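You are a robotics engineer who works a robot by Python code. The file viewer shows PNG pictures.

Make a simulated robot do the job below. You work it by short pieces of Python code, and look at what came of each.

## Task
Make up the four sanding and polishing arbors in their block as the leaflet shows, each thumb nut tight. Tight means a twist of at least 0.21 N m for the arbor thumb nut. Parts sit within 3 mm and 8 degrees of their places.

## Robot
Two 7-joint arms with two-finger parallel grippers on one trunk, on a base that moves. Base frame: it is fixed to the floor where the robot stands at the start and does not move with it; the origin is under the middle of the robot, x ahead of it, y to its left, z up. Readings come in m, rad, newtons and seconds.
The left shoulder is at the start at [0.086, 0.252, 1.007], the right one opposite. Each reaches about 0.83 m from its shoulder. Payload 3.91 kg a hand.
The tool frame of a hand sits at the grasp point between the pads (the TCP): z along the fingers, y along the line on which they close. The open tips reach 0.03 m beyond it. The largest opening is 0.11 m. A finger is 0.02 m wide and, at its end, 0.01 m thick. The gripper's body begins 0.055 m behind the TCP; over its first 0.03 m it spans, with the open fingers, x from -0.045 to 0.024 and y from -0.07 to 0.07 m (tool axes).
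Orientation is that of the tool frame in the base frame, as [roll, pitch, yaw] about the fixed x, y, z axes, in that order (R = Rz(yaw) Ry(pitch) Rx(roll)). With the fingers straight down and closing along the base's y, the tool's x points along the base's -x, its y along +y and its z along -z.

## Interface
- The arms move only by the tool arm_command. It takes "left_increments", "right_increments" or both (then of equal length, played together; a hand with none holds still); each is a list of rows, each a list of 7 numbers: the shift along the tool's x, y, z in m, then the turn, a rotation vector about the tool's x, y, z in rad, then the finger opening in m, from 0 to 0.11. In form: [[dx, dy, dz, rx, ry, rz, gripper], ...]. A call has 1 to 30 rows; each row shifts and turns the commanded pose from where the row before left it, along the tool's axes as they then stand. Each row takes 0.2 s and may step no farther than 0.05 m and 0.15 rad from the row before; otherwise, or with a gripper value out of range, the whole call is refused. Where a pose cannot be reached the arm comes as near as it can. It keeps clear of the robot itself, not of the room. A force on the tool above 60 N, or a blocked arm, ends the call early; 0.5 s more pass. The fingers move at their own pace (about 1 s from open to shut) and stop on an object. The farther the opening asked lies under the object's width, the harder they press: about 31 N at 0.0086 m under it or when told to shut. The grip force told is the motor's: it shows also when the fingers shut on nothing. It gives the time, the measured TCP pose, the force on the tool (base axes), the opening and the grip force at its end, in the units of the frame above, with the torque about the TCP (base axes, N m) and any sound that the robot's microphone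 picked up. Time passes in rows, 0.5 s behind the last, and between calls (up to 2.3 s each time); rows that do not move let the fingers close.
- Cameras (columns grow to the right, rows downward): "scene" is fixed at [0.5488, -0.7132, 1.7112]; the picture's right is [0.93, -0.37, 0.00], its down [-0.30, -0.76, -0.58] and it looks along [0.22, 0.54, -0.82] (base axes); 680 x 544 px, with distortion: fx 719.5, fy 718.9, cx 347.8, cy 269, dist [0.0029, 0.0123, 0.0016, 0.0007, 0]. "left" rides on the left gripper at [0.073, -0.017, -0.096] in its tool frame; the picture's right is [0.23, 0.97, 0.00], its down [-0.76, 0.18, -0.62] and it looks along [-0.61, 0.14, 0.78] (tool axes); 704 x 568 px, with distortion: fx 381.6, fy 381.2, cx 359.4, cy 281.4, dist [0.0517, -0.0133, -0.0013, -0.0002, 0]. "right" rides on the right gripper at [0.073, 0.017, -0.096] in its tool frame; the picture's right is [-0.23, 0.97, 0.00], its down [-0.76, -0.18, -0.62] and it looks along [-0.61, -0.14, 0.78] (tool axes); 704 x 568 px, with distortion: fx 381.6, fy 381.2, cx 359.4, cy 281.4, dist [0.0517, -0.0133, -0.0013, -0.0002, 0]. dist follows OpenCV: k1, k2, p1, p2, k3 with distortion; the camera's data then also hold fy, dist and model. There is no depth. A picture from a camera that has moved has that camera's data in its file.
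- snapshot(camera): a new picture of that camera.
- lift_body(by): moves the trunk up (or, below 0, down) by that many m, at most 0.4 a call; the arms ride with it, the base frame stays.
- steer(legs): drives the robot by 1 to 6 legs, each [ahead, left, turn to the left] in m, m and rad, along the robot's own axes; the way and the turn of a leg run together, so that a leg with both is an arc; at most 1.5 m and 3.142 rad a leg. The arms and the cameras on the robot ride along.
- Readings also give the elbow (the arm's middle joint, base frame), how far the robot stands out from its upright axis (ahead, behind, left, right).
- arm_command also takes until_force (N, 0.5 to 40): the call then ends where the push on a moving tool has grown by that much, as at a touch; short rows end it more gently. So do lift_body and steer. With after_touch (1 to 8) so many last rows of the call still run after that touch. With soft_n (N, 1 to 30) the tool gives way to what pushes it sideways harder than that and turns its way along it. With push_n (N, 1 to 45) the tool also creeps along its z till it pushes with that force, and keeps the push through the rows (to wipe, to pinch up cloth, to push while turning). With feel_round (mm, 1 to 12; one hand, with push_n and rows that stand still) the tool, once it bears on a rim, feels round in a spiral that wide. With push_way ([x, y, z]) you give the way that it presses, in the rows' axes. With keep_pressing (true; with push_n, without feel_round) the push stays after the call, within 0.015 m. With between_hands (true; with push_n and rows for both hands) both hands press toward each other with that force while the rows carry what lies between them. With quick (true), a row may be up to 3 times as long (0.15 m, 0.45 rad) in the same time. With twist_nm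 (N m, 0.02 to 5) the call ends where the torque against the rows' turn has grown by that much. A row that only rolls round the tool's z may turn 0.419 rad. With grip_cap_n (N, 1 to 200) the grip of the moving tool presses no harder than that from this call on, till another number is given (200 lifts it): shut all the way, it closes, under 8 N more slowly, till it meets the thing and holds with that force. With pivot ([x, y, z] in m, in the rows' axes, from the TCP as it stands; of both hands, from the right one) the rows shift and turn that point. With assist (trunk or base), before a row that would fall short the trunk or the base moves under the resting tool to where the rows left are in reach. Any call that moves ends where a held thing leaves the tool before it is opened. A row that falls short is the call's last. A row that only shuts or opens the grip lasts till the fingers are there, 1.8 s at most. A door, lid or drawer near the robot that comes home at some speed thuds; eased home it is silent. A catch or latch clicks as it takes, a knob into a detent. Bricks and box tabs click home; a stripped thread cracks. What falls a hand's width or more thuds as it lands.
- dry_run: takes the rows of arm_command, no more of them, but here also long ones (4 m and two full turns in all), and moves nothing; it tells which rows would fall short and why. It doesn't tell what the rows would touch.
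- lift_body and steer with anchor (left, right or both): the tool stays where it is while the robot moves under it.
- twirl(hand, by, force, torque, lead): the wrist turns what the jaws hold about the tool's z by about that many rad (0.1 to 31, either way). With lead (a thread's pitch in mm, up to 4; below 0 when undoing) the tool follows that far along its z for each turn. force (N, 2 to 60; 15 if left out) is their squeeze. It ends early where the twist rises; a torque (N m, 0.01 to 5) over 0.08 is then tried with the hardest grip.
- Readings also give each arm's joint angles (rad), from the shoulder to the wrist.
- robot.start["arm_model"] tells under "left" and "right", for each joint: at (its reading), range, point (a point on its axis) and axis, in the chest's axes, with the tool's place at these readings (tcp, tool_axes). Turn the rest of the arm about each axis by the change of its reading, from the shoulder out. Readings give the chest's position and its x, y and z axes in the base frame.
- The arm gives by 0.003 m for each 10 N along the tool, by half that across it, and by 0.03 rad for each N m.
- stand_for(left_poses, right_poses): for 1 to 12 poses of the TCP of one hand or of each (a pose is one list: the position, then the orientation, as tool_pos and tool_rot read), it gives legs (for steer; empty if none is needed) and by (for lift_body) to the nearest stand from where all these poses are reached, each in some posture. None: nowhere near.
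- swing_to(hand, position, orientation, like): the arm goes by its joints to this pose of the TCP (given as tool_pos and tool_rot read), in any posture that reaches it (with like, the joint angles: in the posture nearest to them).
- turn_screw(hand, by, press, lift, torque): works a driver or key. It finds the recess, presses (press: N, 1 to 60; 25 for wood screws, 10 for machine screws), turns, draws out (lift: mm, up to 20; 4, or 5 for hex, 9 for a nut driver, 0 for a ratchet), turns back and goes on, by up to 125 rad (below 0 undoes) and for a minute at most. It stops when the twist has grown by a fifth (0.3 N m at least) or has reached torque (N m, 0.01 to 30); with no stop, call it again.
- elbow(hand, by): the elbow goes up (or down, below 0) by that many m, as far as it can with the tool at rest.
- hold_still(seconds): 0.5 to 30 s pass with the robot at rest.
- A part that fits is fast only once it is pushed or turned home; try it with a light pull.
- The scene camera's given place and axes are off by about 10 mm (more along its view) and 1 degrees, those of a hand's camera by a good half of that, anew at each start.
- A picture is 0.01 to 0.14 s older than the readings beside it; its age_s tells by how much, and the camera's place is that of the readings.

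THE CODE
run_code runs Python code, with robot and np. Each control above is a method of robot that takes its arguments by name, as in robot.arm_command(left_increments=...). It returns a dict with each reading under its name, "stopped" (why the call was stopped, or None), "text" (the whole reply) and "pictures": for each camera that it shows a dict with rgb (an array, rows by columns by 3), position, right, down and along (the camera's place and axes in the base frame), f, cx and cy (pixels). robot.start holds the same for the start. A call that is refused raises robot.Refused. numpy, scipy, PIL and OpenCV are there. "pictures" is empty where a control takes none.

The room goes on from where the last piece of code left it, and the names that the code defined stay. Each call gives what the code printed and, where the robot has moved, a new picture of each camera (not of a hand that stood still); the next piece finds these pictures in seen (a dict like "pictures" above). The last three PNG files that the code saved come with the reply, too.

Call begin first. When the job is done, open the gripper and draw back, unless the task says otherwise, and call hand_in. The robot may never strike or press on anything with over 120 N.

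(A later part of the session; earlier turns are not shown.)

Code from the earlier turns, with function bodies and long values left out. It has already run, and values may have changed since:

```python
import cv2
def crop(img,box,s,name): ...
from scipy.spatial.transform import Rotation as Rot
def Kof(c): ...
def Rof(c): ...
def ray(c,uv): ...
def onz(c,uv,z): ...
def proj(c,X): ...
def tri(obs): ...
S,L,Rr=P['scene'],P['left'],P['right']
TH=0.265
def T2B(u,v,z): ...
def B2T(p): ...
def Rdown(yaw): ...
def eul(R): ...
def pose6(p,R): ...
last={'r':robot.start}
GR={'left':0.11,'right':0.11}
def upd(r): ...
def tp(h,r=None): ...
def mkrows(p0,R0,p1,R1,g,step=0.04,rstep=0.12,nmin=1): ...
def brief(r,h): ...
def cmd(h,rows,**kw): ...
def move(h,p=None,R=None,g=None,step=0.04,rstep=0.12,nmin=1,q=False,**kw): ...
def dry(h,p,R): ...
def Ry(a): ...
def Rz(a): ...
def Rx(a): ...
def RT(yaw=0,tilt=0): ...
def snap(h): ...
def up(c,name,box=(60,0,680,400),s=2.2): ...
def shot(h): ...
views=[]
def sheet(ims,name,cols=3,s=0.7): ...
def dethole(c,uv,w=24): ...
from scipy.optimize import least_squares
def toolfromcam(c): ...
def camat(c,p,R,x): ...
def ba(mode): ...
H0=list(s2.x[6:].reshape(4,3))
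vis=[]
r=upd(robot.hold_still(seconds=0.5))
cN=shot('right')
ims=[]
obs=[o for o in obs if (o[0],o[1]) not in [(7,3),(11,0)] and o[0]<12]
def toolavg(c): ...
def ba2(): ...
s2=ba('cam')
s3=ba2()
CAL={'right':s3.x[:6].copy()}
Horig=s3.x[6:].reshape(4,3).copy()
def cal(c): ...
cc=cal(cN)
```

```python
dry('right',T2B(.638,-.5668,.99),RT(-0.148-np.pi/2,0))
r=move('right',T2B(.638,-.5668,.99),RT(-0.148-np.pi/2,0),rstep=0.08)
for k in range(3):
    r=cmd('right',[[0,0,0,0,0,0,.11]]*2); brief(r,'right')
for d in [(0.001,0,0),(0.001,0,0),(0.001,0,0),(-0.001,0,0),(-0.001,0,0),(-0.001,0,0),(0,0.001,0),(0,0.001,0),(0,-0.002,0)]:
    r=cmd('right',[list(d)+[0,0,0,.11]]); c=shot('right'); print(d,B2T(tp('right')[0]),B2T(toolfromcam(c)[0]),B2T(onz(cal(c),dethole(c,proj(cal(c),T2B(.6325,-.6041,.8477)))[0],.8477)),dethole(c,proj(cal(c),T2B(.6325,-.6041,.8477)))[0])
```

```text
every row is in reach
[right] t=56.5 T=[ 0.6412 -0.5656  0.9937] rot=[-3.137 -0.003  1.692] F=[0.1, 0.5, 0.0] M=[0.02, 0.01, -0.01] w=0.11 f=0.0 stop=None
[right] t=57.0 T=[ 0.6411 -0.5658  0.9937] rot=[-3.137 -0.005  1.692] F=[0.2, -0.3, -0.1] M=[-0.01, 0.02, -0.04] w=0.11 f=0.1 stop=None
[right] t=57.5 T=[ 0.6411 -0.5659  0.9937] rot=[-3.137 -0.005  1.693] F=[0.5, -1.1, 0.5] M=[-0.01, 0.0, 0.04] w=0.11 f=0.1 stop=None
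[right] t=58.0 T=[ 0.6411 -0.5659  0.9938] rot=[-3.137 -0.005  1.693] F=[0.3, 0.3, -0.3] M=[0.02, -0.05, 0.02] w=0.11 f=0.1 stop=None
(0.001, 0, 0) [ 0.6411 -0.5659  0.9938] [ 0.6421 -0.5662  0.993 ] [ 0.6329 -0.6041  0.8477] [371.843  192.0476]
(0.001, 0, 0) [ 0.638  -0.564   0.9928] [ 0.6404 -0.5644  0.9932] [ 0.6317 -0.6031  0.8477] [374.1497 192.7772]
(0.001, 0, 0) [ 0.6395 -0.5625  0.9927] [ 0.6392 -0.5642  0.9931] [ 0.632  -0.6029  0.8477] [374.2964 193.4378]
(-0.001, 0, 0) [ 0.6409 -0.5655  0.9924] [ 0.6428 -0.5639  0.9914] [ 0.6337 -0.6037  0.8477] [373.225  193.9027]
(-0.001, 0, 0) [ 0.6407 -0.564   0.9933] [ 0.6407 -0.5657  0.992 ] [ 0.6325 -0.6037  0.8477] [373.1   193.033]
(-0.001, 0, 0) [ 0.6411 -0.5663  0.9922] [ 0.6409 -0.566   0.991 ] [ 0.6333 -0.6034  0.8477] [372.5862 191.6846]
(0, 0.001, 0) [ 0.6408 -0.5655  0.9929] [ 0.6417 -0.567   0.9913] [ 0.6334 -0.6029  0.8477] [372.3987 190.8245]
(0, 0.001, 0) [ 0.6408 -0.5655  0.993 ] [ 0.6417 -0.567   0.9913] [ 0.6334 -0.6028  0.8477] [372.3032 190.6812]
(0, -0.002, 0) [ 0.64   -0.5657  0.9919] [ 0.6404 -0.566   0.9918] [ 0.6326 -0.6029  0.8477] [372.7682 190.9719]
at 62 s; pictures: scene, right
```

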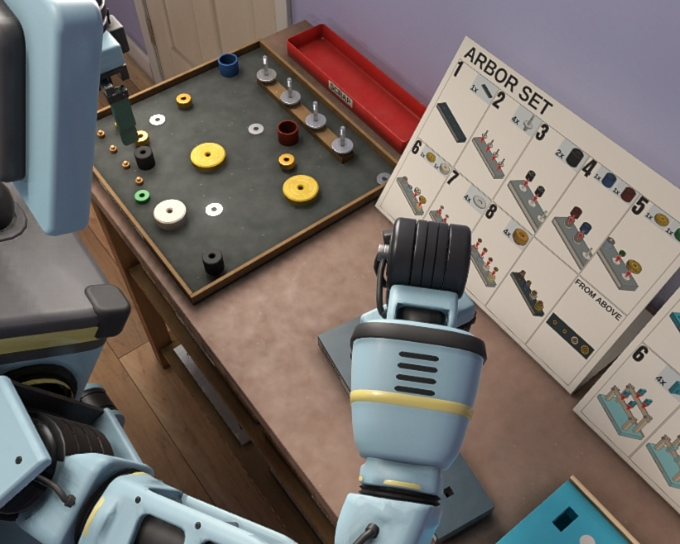

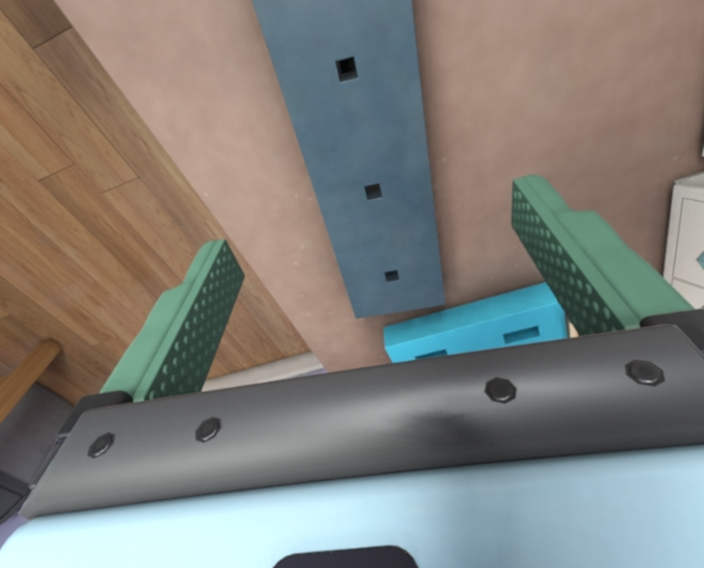

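```python
CM={h:tp(h) for h in ('left','right')}
def blend(h,p,R,r,a=0.35):
    pm,Rm=tp(h,r)
    if r['stopped'] or np.linalg.norm(pm-p)>0.006: a=1.0
    CM[h]=(p+a*(pm-p),R@Rot.from_rotvec(a*Rot.from_matrix(R.T@Rm).as_rotvec()).as_matrix())
def cmd(h,rows,a=0.35,**kw):
    GR[h]=rows[-1][6]; p,R=CM[h]; p=p.copy()
    for w in rows: p=p+R@np.array(w[:3]); R=R@Rot.from_rotvec(w[3:6]).as_matrix()
    r=upd(robot.arm_command(**{h+'_increments':rows},**kw))
    if 'push_n' in kw or 'soft_n' in kw: a=1.0
    blend(h,p,R,r,a); return r
def move(h,p=None,R=None,g=None,step=0.025,rstep=0.08,nmin=1,q=False,a=0.35,**kw):
    p0,R0=CM[h]; p=p0 if p is None else np.array(p); R=R0 if R is None else R; g=GR[h] if g is None else g
    rows=mkrows(p0,R0,p,R,g,step,rstep,nmin)
    for i in range(0,len(rows),30):
        r=cmd(h,rows[i:i+30],a=a,**kw)
        if r['stopped']: break
    if not q or r['stopped']: brief(r,h)
    return r
def resync():
    for h in ('left','right'): CM[h]=tp(h)
def grip(h,g,**kw):
    r=cmd(h,[[0,0,0,0,0,0,g]],a=0,**kw); brief(r,h); return r
def dry(h,p,R):
    p0,R0=CM[h]; rows=mkrows(p0,R0,np.array(p),R,GR[h],0.05,0.15)[:30]
    r=robot.dry_run(**{h+'_increments':rows}); print(r['text']); return r
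Rb=RT(-0.148-np.pi/2,0)
r=move('right',T2B(.638,-.5668,.91),Rb,step=.015)
r=move('right',T2B(.638,-.5668,.866),Rb,step=.005,until_force=4)
```

```text
[right] t=63.9 T=[ 0.638  -0.5688  0.9102] rot=[3.141 0.003 1.684] F=[0.5, 0.7, 0.8] M=[0.0, 0.02, -0.02] w=0.11 f=0.2 stop=None
[right] t=66.2 T=[ 0.6395 -0.5672  0.8665] rot=[3.139 0.003 1.684] F=[0.1, 0.8, 1.1] M=[0.01, 0.03, 0.01] w=0.11 f=0.2 stop=None
at 66 s; pictures: scene, right
```

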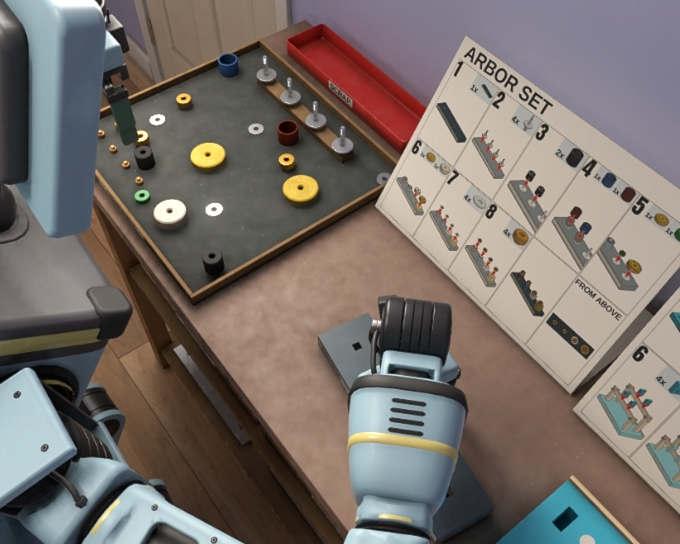

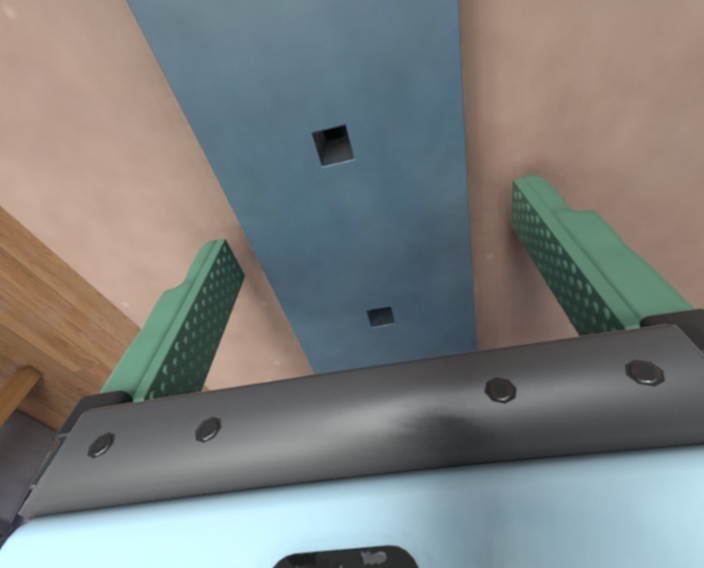

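```python
r=move('right',T2B(.638,-.5668,.845),Rb,step=.0015,until_force=3); print(r['text'][:200])
zt=tp('right')[0][2]
r=move('right',T2B(.638,-.5668,zt+.005),Rb,step=.003)
r=grip('right',0.065,grip_cap_n=30); c=shot('right'); 
for uv in [(333,146),(380,317)]:
    d=dethole(c,uv,32); print(d[0],B2T(onz(cal(c),d[0],.8477)))
```

```text
[right] t=69.4 T=[ 0.6381 -0.5668  0.8499] rot=[3.141 0.001 1.684] F=[-0.3, -0.1, 0.4] M=[0.01, 0.04, -0.02] w=0.11 f=0.1 stop=stopped in row 14 (right hand): the force on the tool changed by as much as was asked; the commanded pose now lies on the row's line, as far along as the tool got
time_s: 69.4
left_tool_pos: [0.5292, 0.0571, 1.0946]
left_tool_rot: [3.141, 0.0, -2.878]
left_wrist_force: [-0.3, 0.2, -0.7]
left_torque: [0.0, 0.01, 0.01]
left_grip_width: 0.1101
left_finger_force: 0
[right] t=70.1 T=[ 0.6377 -0.5665  0.8551] rot=[3.14  0.004 1.693] F=[1.1, -0.6, 0.5] M=[0.02, -0.03, 0.04] w=0.11 f=0.1 stop=None
[right] t=70.9 T=[ 0.6377 -0.5663  0.8551] rot=[3.14  0.004 1.693] F=[0.6, -0.2, 0.4] M=[-0.01, -0.01, 0.02] w=0.08 f=30.7 stop=None
Traceback (most recent call last):
  File "code19", line 7, in <module>
    d=dethole(c,uv,32); print(d[0],B2T(onz(cal(c),d[0],.8477)))
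                              ~^^^
TypeError: 'NoneType' object is not subscriptable
at 71 s; pictures: scene, right
```

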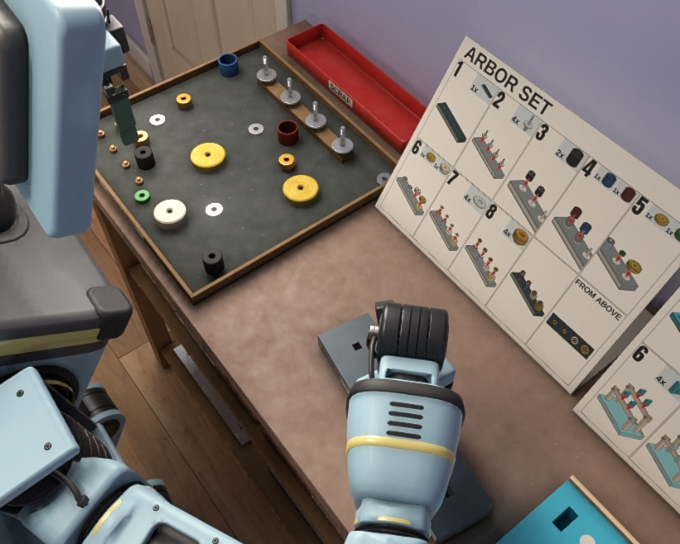

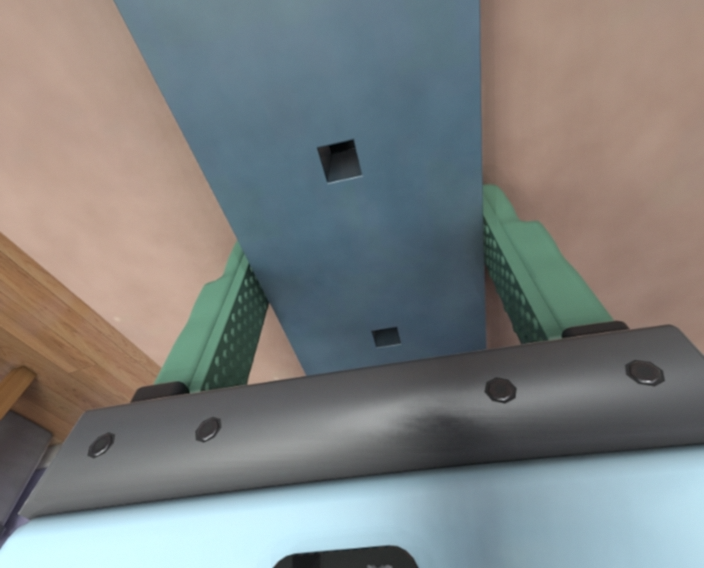

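```python
for uv in [(339,161),(386,337)]:
    d=dethole(c,uv,36); print(d[0],B2T(onz(cal(c),d[0],.8477)))
z=CM['right'][0][2]
r=move('right',T2B(.5886,-.5483,z),RT(-0.1528-np.pi/2,0),step=.004,until_force=25)
r=upd(robot.hold_still(seconds=.5)); print(r['right_mean force'])
r=grip('right',0.11)
r=move('right',T2B(.5886,-.5483,.95),step=.012)
c=shot('right')
for h in Horig:
    d=dethole(c,proj(cal(c),h),30)
    if d: print(B2T(h),B2T(onz(cal(c),d[0],.8477)))
```

```text
[339.3143 160.0361] [ 0.6441 -0.5274  0.8477]
[385.7832 336.1675] [ 0.6329 -0.6015  0.8477]
[right] t=74.1 T=[ 0.5912 -0.5506  0.8547] rot=[3.14  0.003 1.687] F=[8.2, -3.4, 0.0] M=[-0.4, 0.09, 0.23] w=0.0801 f=31.3 stop=None
[7.74, -2.13, 0.17]
[right] t=76.2 T=[ 0.5913 -0.5506  0.8547] rot=[3.14  0.003 1.687] F=[0.0, 0.3, -0.5] M=[0.0, 0.0, 0.0] w=0.11 f=0.1 stop=None
[right] t=78.3 T=[ 0.5872 -0.5469  0.951 ] rot=[3.14  0.003 1.687] F=[0.3, 0.3, -0.3] M=[-0.01, 0.01, 0.01] w=0.11 f=0.1 stop=None
[ 0.5943 -0.511   0.8475] [ 0.5968 -0.5116  0.8477]
[ 0.5829 -0.5857  0.8477] [ 0.5853 -0.5861  0.8477]
[ 0.5713 -0.6604  0.8482] [ 0.5737 -0.6613  0.8477]
at 78 s; pictures: scene, right
```

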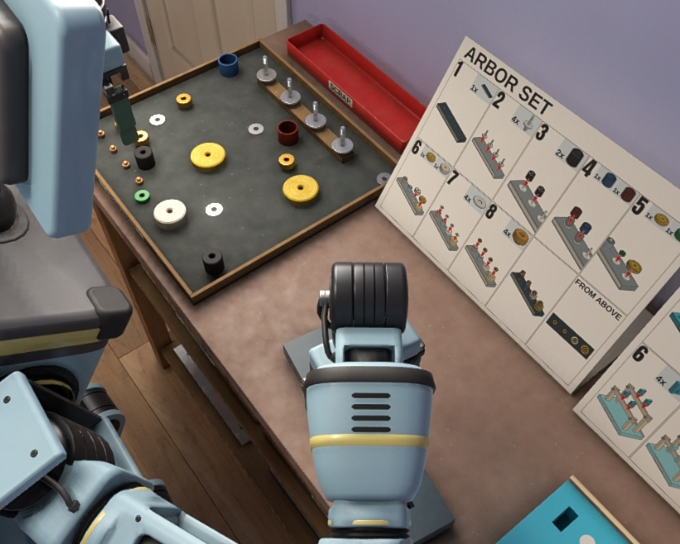

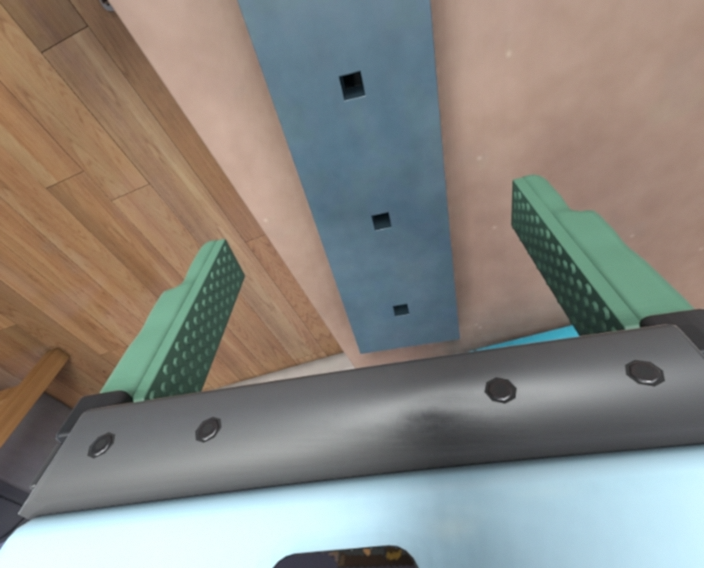

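```python
print('room corner',B2T(onz(S,(103,33),0.0)),B2T(onz(S,(0,72),0.0)),B2T(onz(S,(150,82),0.0)))
r=move('right',T2B(.60,-.5,1.02),RT(-1.0,0))
r=move('right',T2B(.62,-.42,1.02),RT(0,0))
CM['left']=tp('left')
dry('left',T2B(.52,.12,1.08),RT(0,0))
r=move('left',T2B(.52,.12,1.08),RT(0,0))
```

```text
room corner [0.9939 1.5832 0.    ] [0.5955 1.5992 0.    ] [1.0034 1.2237 0.    ]
[right] t=80.7 T=[ 0.6015 -0.5002  1.0213] rot=[ 3.135 -0.003  2.407] F=[-0.4, -0.9, 0.4] M=[0.02, 0.0, -0.05] w=0.11 f=0.0 stop=None
[right] t=83.8 T=[ 0.6207 -0.4187  1.0202] rot=[ 3.139 -0.001 -2.877] F=[0.3, -0.4, -0.3] M=[0.0, -0.02, 0.04] w=0.11 f=0.0 stop=None
left hand would fall short: row 5 (row 5: joint 1, 6 at its end (1 is at the shoulder); short by 0.011 m and 0.0 rad; another posture of the arm reaches the last pose; with assist the robot looks for a place from which the rows are in reach)
[left] t=86.0 T=[0.5213 0.1009 1.0822] rot=[ 3.141  0.    -2.88 ] F=[-0.7, 0.2, -0.3] M=[-0.02, -0.03, -0.01] w=0.1101 f=0.0 stop=None
at 86 s; pictures: scene, right, left
```

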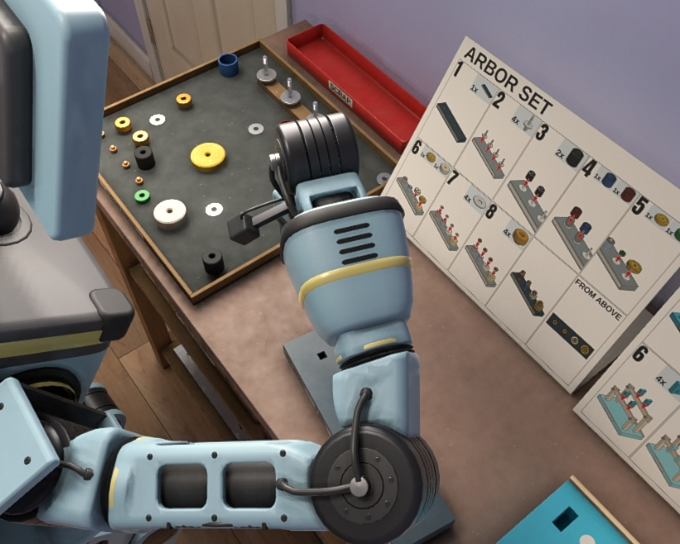

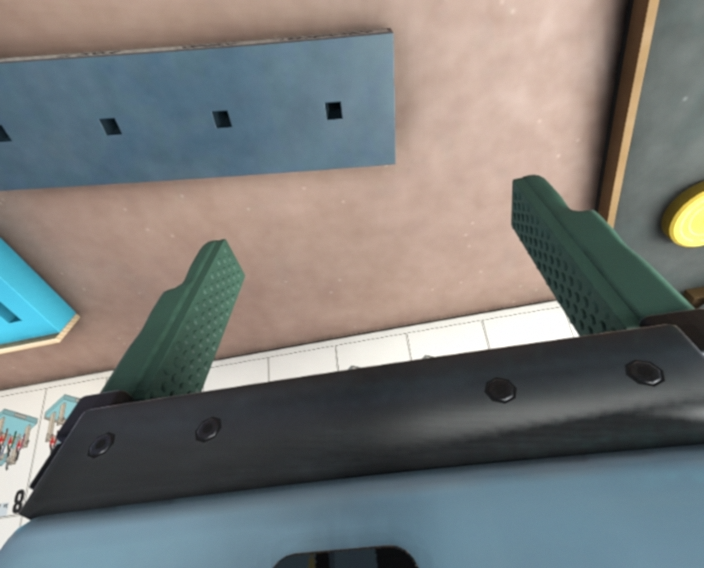

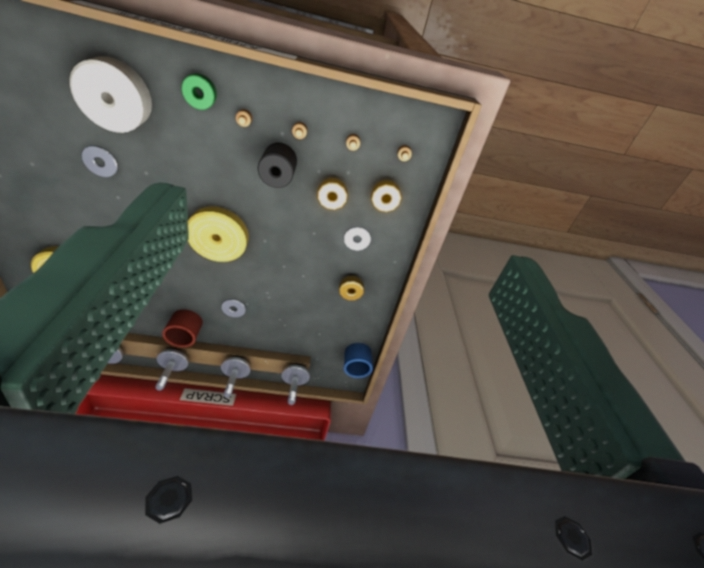

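```python
def basepose():
    x,y,th=last['r']['robot x, y, heading']; return B2T(np.array([x,y,0]))[:2],th
def drive(u,v,hd=0.0):
    x,y,th=last['r']['robot x, y, heading']; d=T2B(u,v,0)-np.array([x,y,0]); d=Rz(-th)@d
    legs=[[float(d[0]),float(d[1]),0.0]]
    if abs(TH+hd-th)>0.01: legs.append([0,0,float(TH+hd-th)])
    r=upd(robot.steer(legs=legs)); resync(); print('base',basepose(),r['stopped']); return r
dry('left',T2B(.60,.10,1.07),RT(0,0.7))
r=move('left',T2B(.60,.10,1.07),RT(0,0.7))
r=drive(.19,.15)
tv=[]
for (u,v,z,yaw,tilt) in [(.62,-.10,.99,0,0),(.60,.07,.99,0,0),(.78,.05,.99,0,0)]:
    r=move('right',T2B(u,v,z),RT(yaw,tilt)); tv.append(shot('right'))
for c,n in zip(tv,'abc'): up(c,n+'.png',box=(0,0,704,400),s=2)
print(r['text'])
```

```text
every row is in reach
[left] t=88.3 T=[0.5987 0.0956 1.068 ] rot=[-3.138  0.704 -2.868] F=[-0.4, 0.4, 0.0] M=[0.04, -0.04, 0.03] w=0.1101 f=0.1 stop=None
base (array([0.1921, 0.1367]), 0.264) None
[right] t=93.0 T=[ 0.6191 -0.1008  0.9888] rot=[ 3.139 -0.001 -2.876] F=[-0.7, -1.4, 0.2] M=[-0.01, 0.04, 0.03] w=0.11 f=0.0 stop=None
[right] t=94.8 T=[0.599  0.0699 0.9912] rot=[-3.14  -0.005 -2.875] F=[0.2, 0.0, -0.3] M=[0.02, -0.02, -0.01] w=0.11 f=0.0 stop=None
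[right] t=96.8 T=[0.7802 0.0462 0.99  ] rot=[ 3.141 -0.006 -2.875] F=[0.8, -0.1, 0.0] M=[-0.01, 0.01, 0.01] w=0.11 f=0.2 stop=None
time_s: 96.8
left_tool_pos: [0.473, 0.5838, 1.0686]
left_tool_rot: [-3.137, 0.704, -2.866]
left_wrist_force: [0.3, 0.3, 0.3]
left_torque: [0.01, 0.01, 0.0]
left_grip_width: 0.1101
left_finger_force: 0.1
left_joint angles: [2.67, 1.257, -1.236, 2.367, -1.531, 1.705, -2.035]
left_elbow: [0.1917, 0.7734, 1.0724]
right_tool_pos: [0.7409, 0.2489, 0.99]
right_tool_rot: [3.141, -0.006, -2.875]
right_wrist_force: [0.8, -0.1, 0.0]
right_torque: [-0.01, 0.01, 0.01]
right_grip_width: 0.11
right_finger_force: 0.2
right_joint angles: [2.48, 0.291, -1.497, 1.23, -1.349, 1.812, -2.164]
right_elbow: [0.6185, -0.0205, 1.1059]
right joints allow a turn about the tool's z of: [5.411, -0.873]
trunk travel left (down, up): [-0.265, 0.249]
robot x, y, heading: [0.1496, 0.1823, 0.264]
stands out: [0.642, 0.32, 0.629, 0.389]
chest position: [0.2176, 0.2009, 1.0182]
chest axes: [[0.786, 0.2142, -0.5799], [-0.2628, 0.9648, 0.0001], [0.5595, 0.1523, 0.8147]]
at 97 s; pictures: scene, right, left, a.png, b.png, c.png
```

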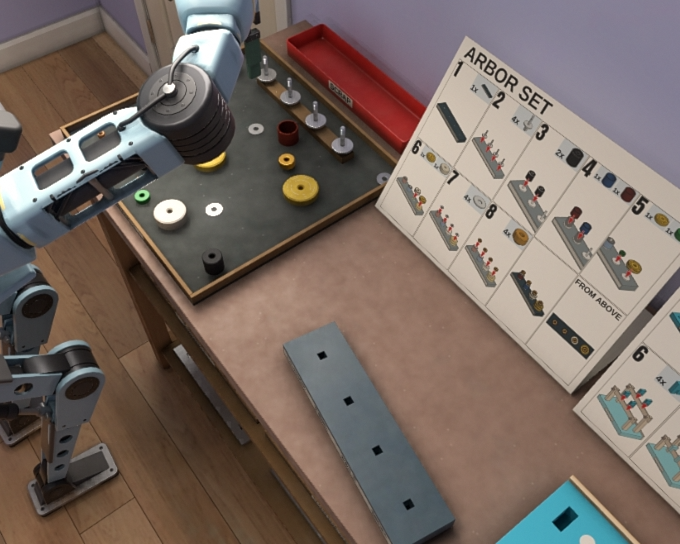

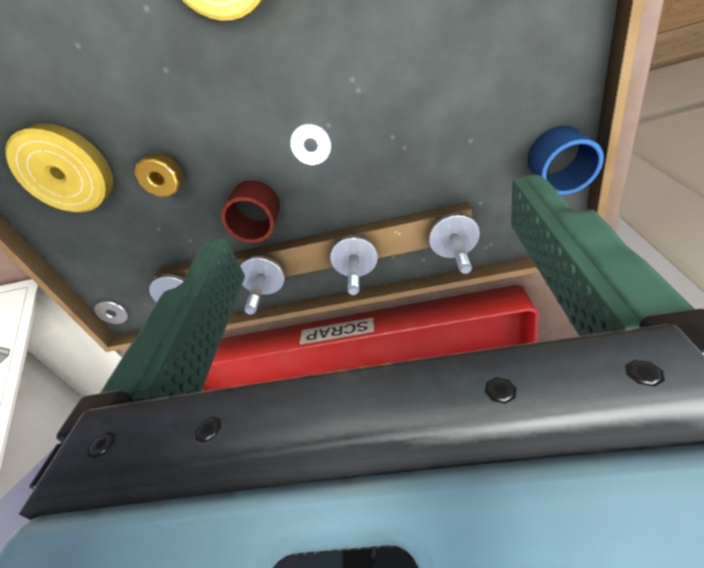

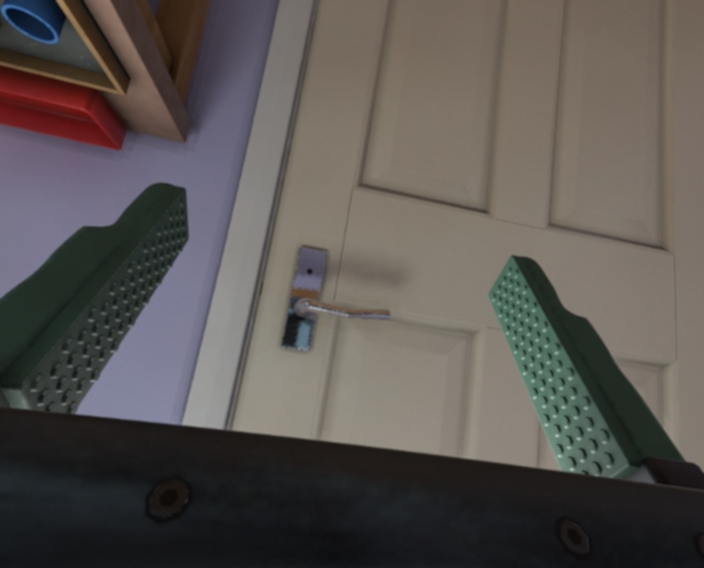

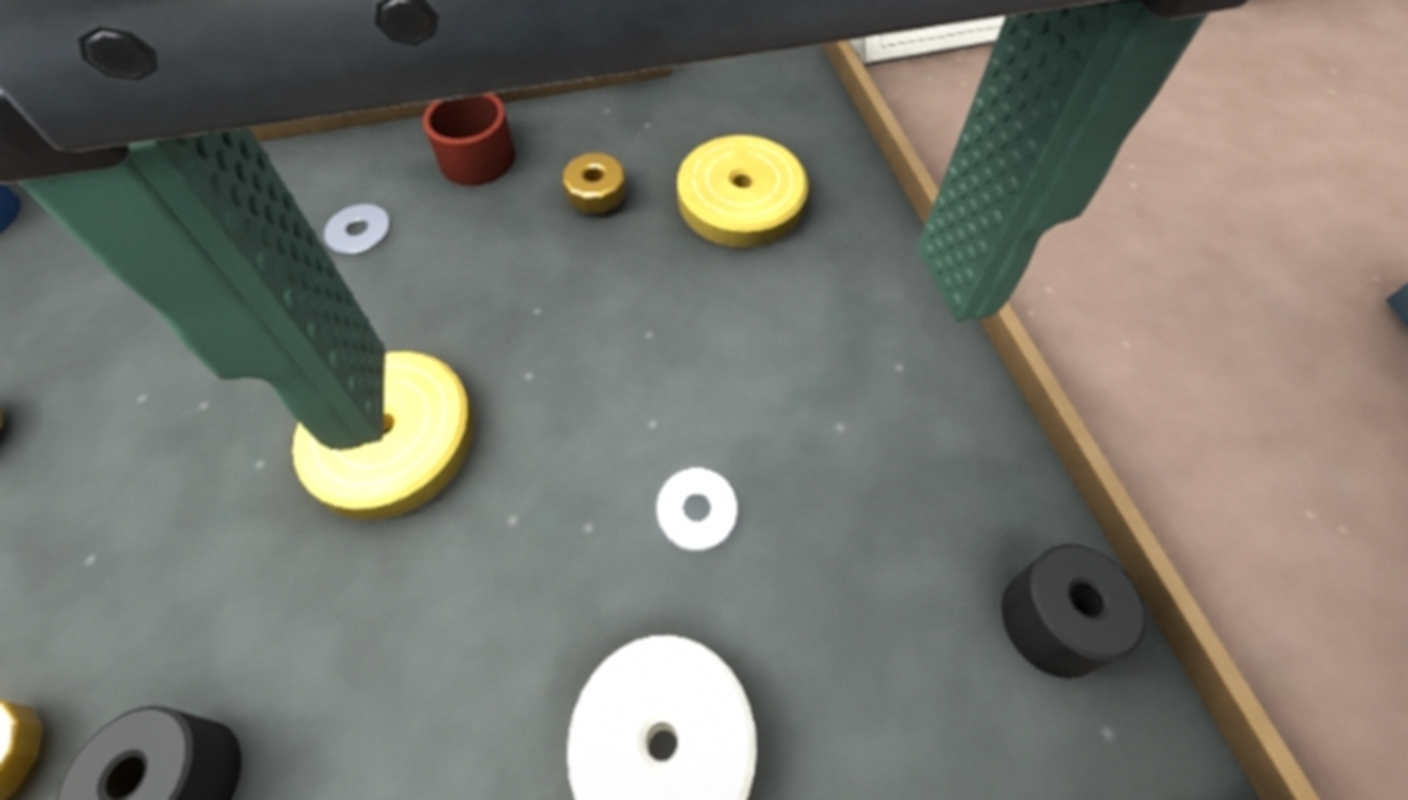

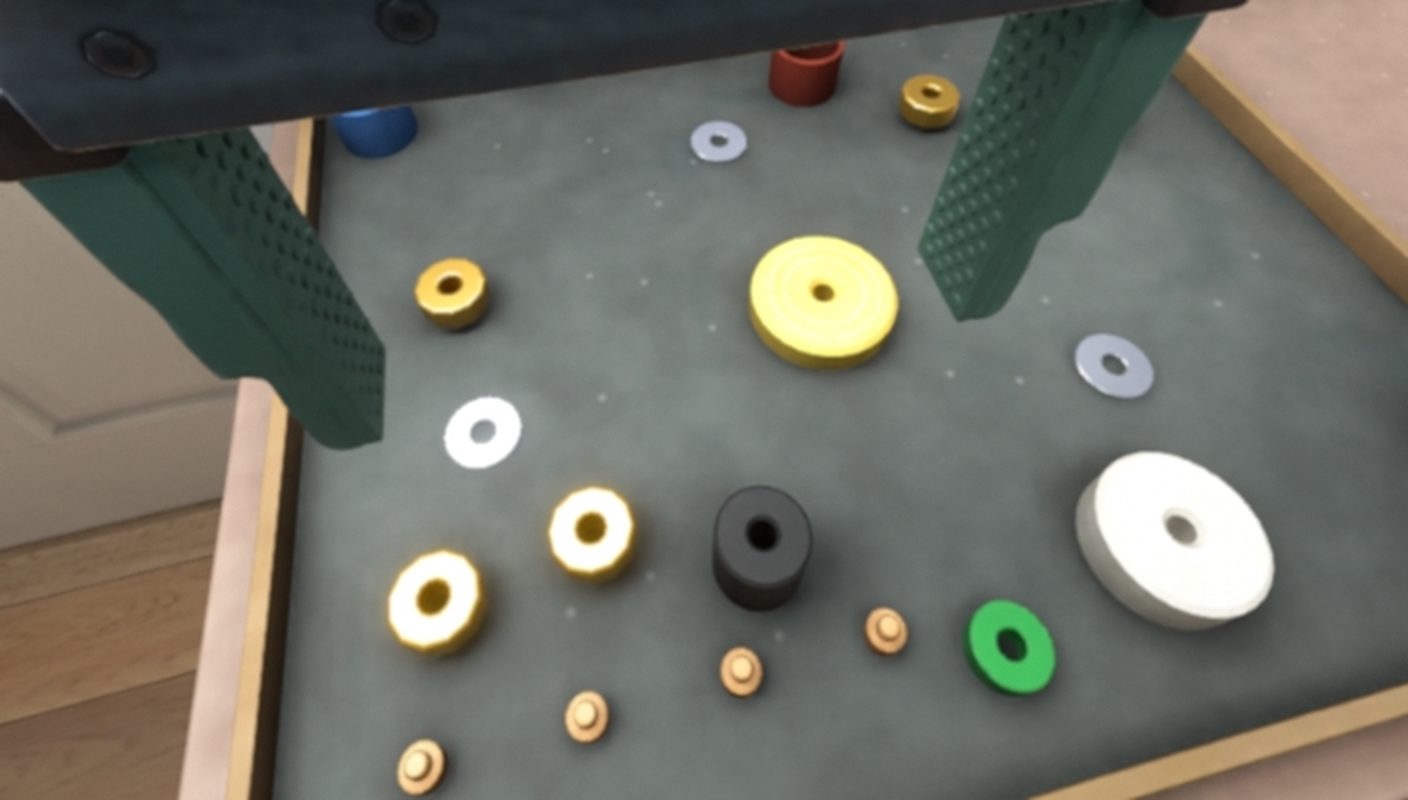

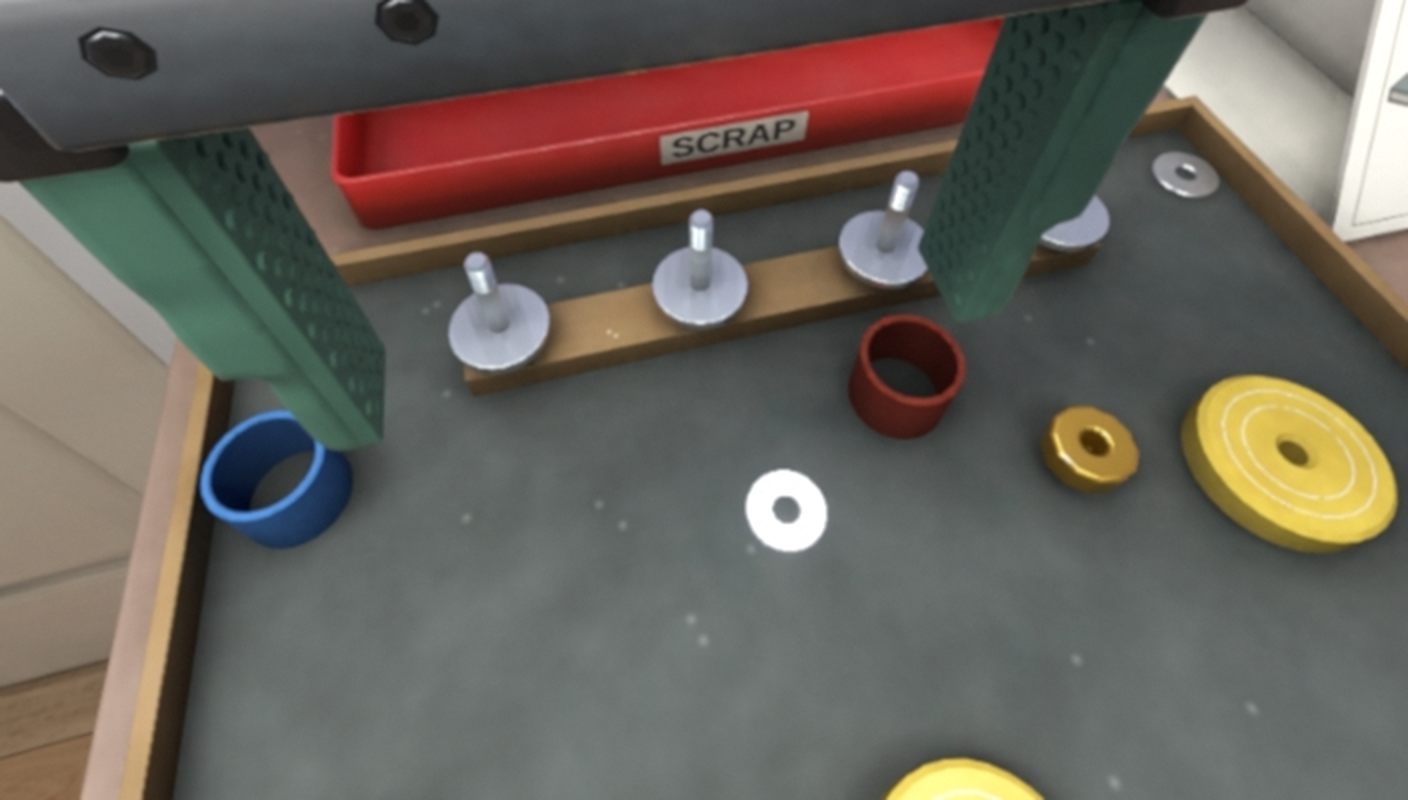

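```python
for (u,v,z,yaw,tilt) in [(.80,-.03,.97,0,0),(.80,-.12,.97,0,0),(.77,.0,.93,0,0.7)]:
    if dry('right',T2B(u,v,z),RT(yaw,tilt))['text'].startswith('every'):
        r=move('right',T2B(u,v,z),RT(yaw,tilt),step=.02,rstep=.06); tv.append(shot('right'))
for c,n in zip(tv[3:],'abc'): up(c,n+'.png',box=(0,0,704,400),s=2)
```

```text
every row is in reach
[right] t=98.3 T=[ 0.7999 -0.0267  0.9709] rot=[ 3.141 -0.003 -2.875] F=[-0.2, 0.2, -0.1] M=[0.03, 0.02, 0.04] w=0.11 f=0.1 stop=None
every row is in reach
[right] t=99.8 T=[ 0.7999 -0.1203  0.9695] rot=[ 3.141 -0.005 -2.875] F=[-0.2, 0.2, -0.5] M=[-0.02, -0.02, 0.04] w=0.11 f=0.1 stop=None
every row is in reach
[right] t=102.7 T=[ 0.7703 -0.0006  0.9281] rot=[-3.14   0.704 -2.875] F=[0.1, -0.1, -0.2] M=[-0.01, 0.01, 0.0] w=0.11 f=0.1 stop=None
at 103 s; pictures: scene, right, a.png, b.png, c.png
```

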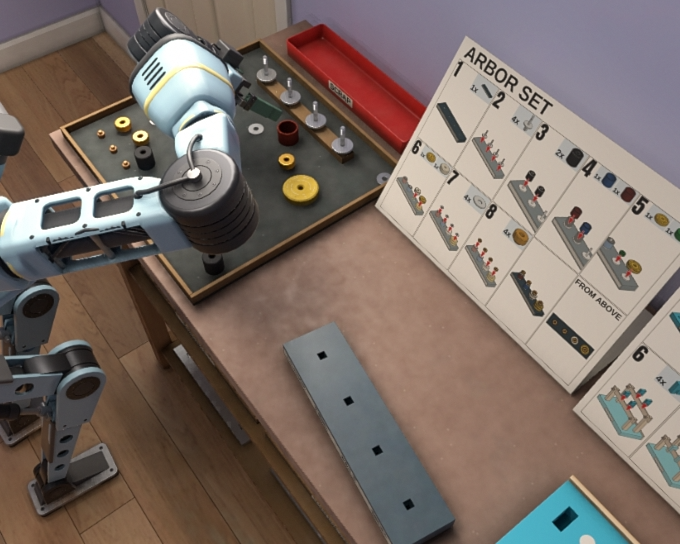

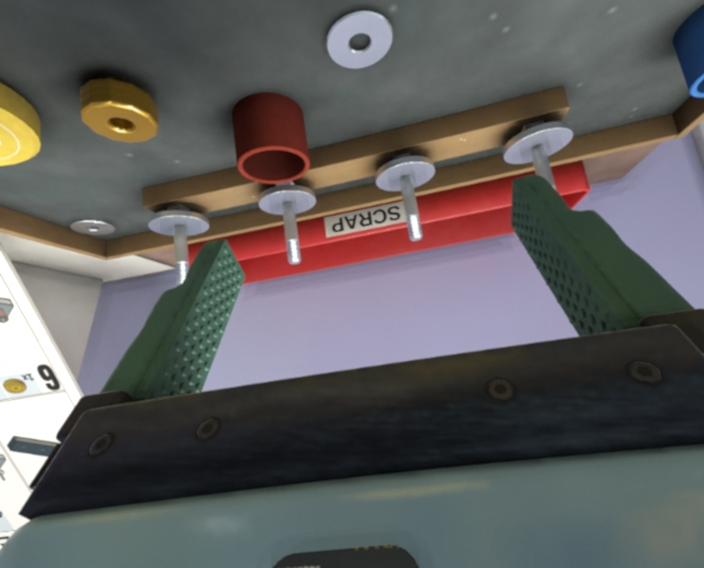

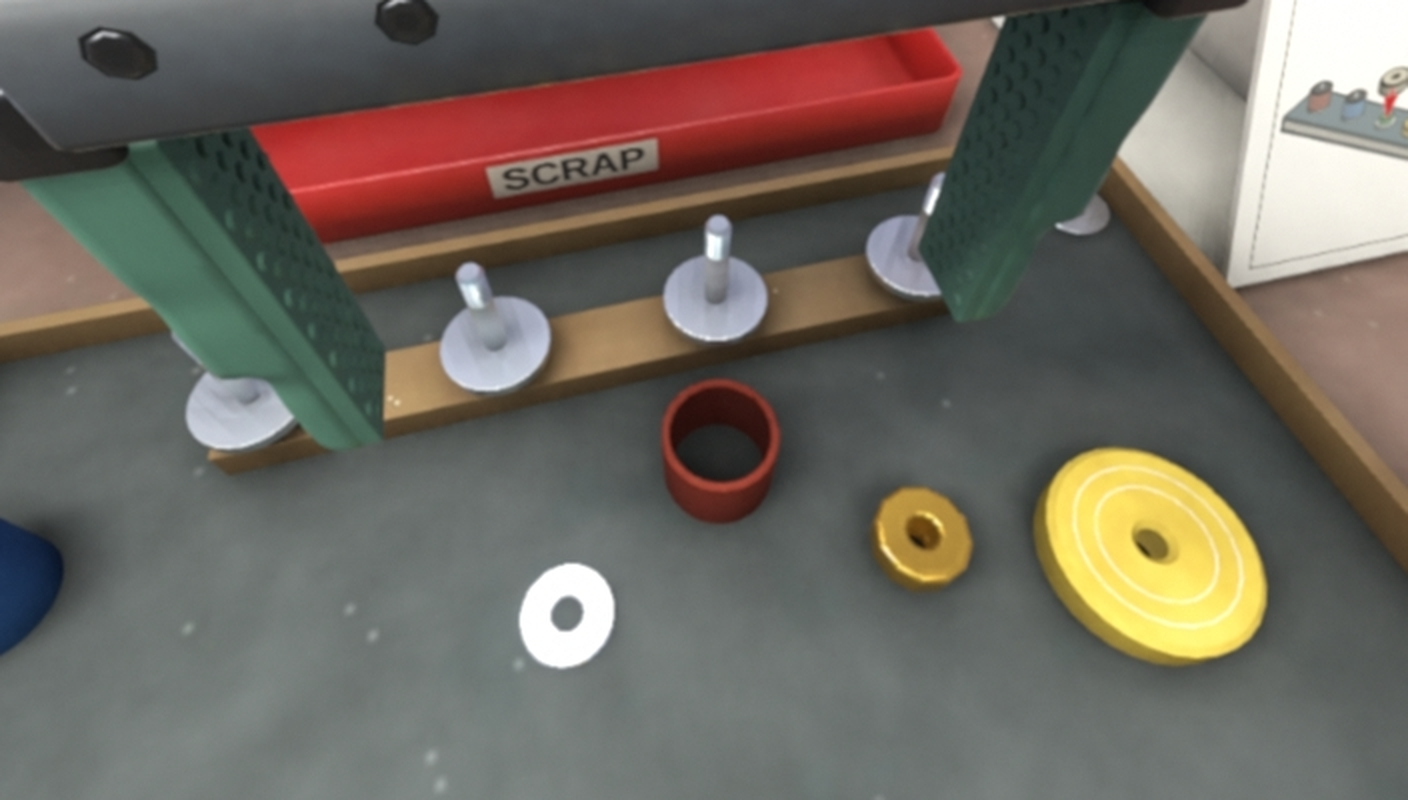

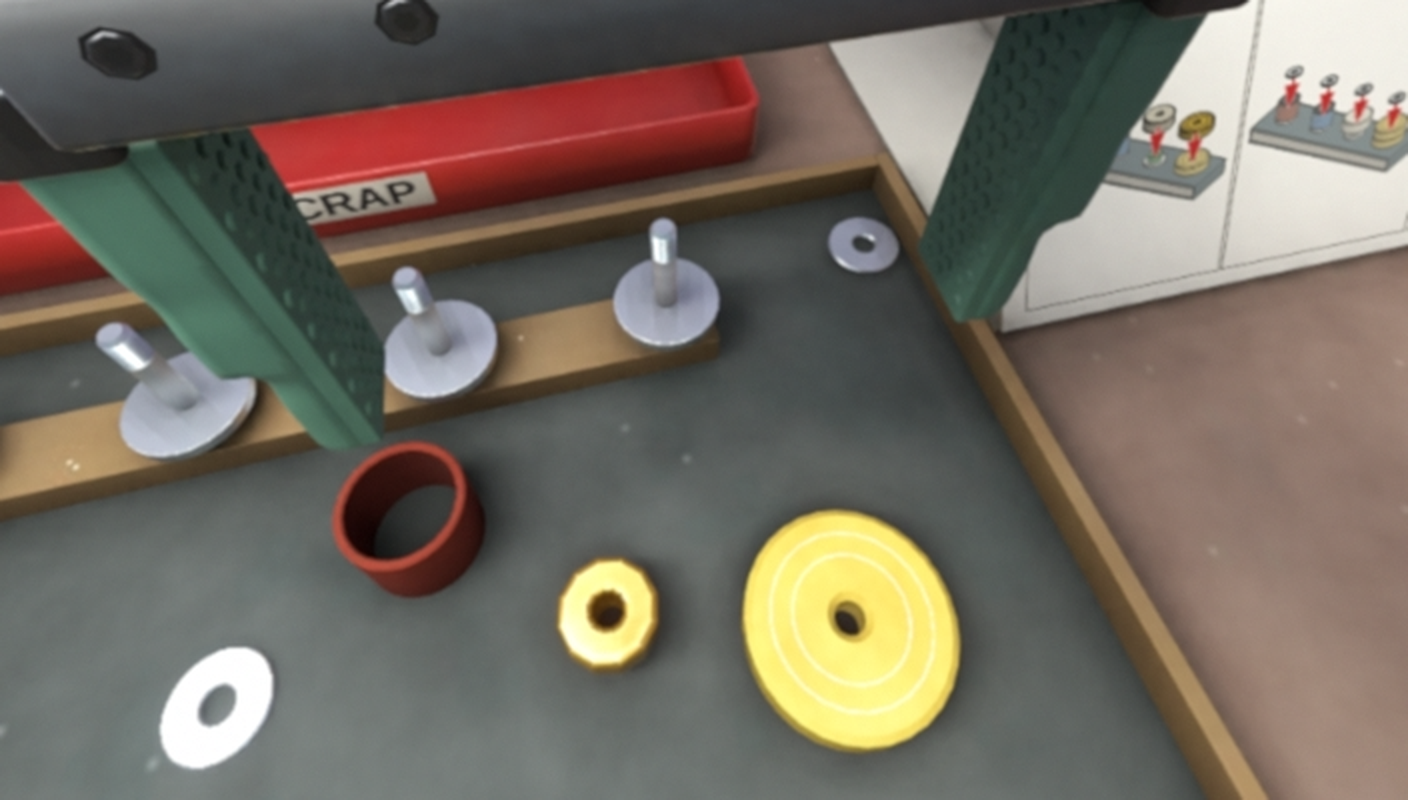

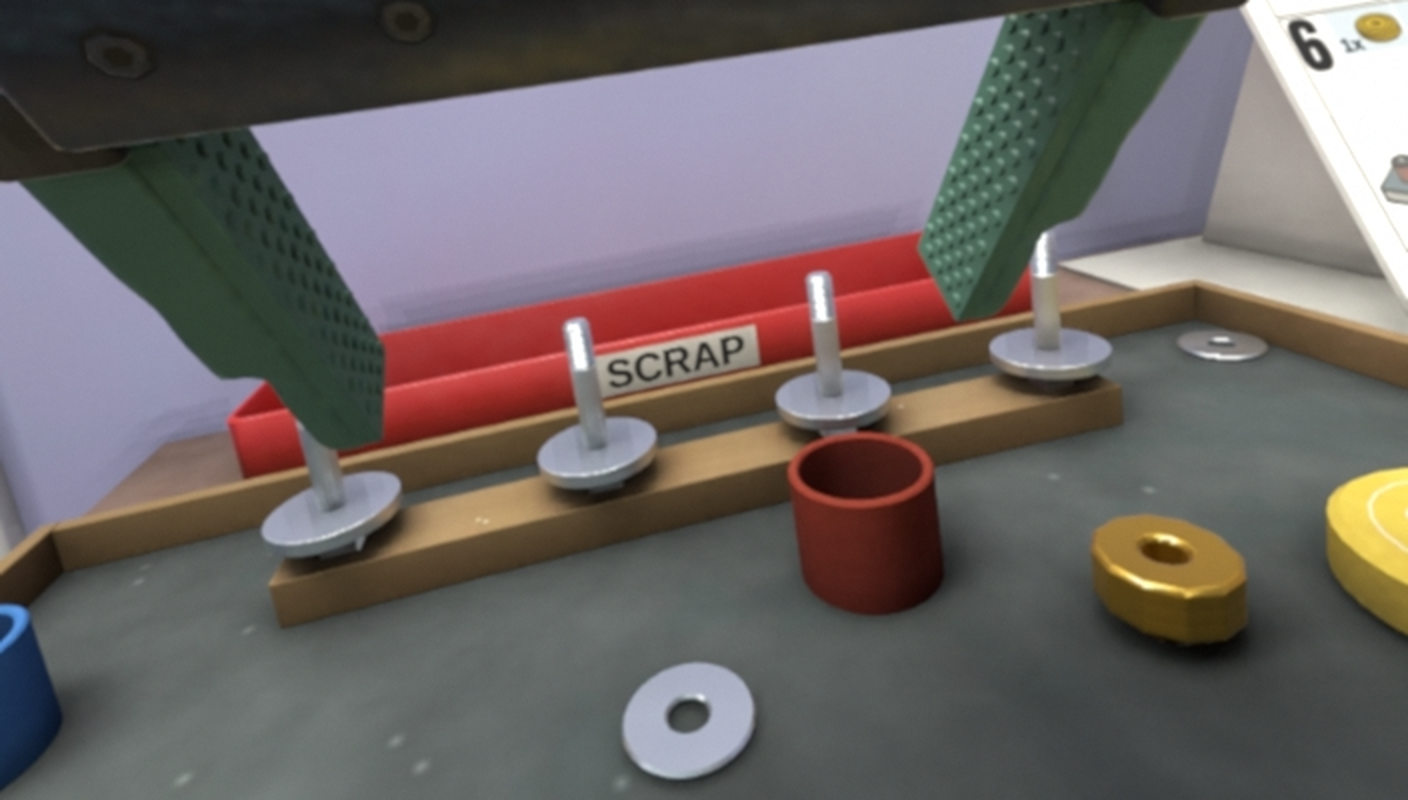

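```python
def uu(X,Y): return (704-X/2-.5,400-Y/2-.5)
def T3(*a):
    X,e=tri([(cal(tv[i]),uu(x,y)) for i,x,y in a]); return B2T(X),np.round(np.array(e)*1000,1)
pts={
'tip1':[(2,477,260)],
'tip2':[(2,701,217),(3,471,271),(4,113,334),(5,576,322)],
'tip3':[(2,906,178),(3,718,223),(4,406,276),(5,819,275)],
'fl1':[(2,500,325),(5,332,511)],
'fl2':[(2,700,285),(3,496,343),(4,187,404),(5,597,450)],
'fl3':[(2,886,246),(3,715,296),(4,441,346),(5,833,396)],
'fl4':[(4,666,300),(5,1050,350)],
'wash_b':[(0,357,228),(1,719,141),(2,786,510),(3,567,614),(4,217,706),(5,689,715)],
'wash_a':[(0,697,508),(1,1114,364)],
'wash_d':[(2,1186,173),(4,863,243),(5,1221,343)],
'red':[(0,466,115),(2,912,358),(3,721,434),(4,402,505),(5,861,470)],
'nut_a':[(0,593,175),(1,931,92),(2,1095,442),(3,925,532),(4,606,610),(5,1165,548)],
'yel_a':[(0,741,179),(2,1294,452),(3,1156,542),(4,849,620)],
'white':[(0,660,741),(1,1183,526)],
'blk_b':[(0,124,775),(1,763,535)],
}
for k,a in pts.items():
    if len(a)>1: print(k,*T3(*a))
c=tv[5]; crop(c['rgb'][::-1,::-1].copy(),(100,310,600,500),3,'a.png')
```

```text
tip2 [0.8657 0.0201 0.89  ] [0.6 0.5 0.9 0.5]
tip3 [ 0.8672 -0.0553  0.8898] [0.5 0.6 0.6 0.8]
fl1 [0.8662 0.0963 0.8485] [0.4 0.4]
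fl2 [0.8655 0.0205 0.8498] [0.9 0.7 1.  0.7]
fl3 [ 0.8674 -0.0556  0.85  ] [1.  0.6 0.6 0.9]
fl4 [ 0.8681 -0.1312  0.8495] [0.6 0.6]
wash_b [0.784  0.0092 0.8273] [0.9 1.  0.3 0.9 0.6 0.4]
wash_a [ 0.6297 -0.1088  0.827 ] [0.4 0.4]
wash_d [ 0.8927 -0.2171  0.8274] [1.  0.7 0.7]
red [ 0.8165 -0.0446  0.8529] [2.  0.5 0.7 1.1 0.9]
nut_a [ 0.7786 -0.096   0.842 ] [0.8 1.2 0.4 0.4 1.1 0.6]
yel_a [ 0.7625 -0.1594  0.8403] [1.2 0.5 0.3 1.1]
white [ 0.5669 -0.0836  0.8444] [0.4 0.4]
blk_b [0.5903 0.0459 0.8528] [0.9 0.9]
at 103 s; pictures: a.png
```

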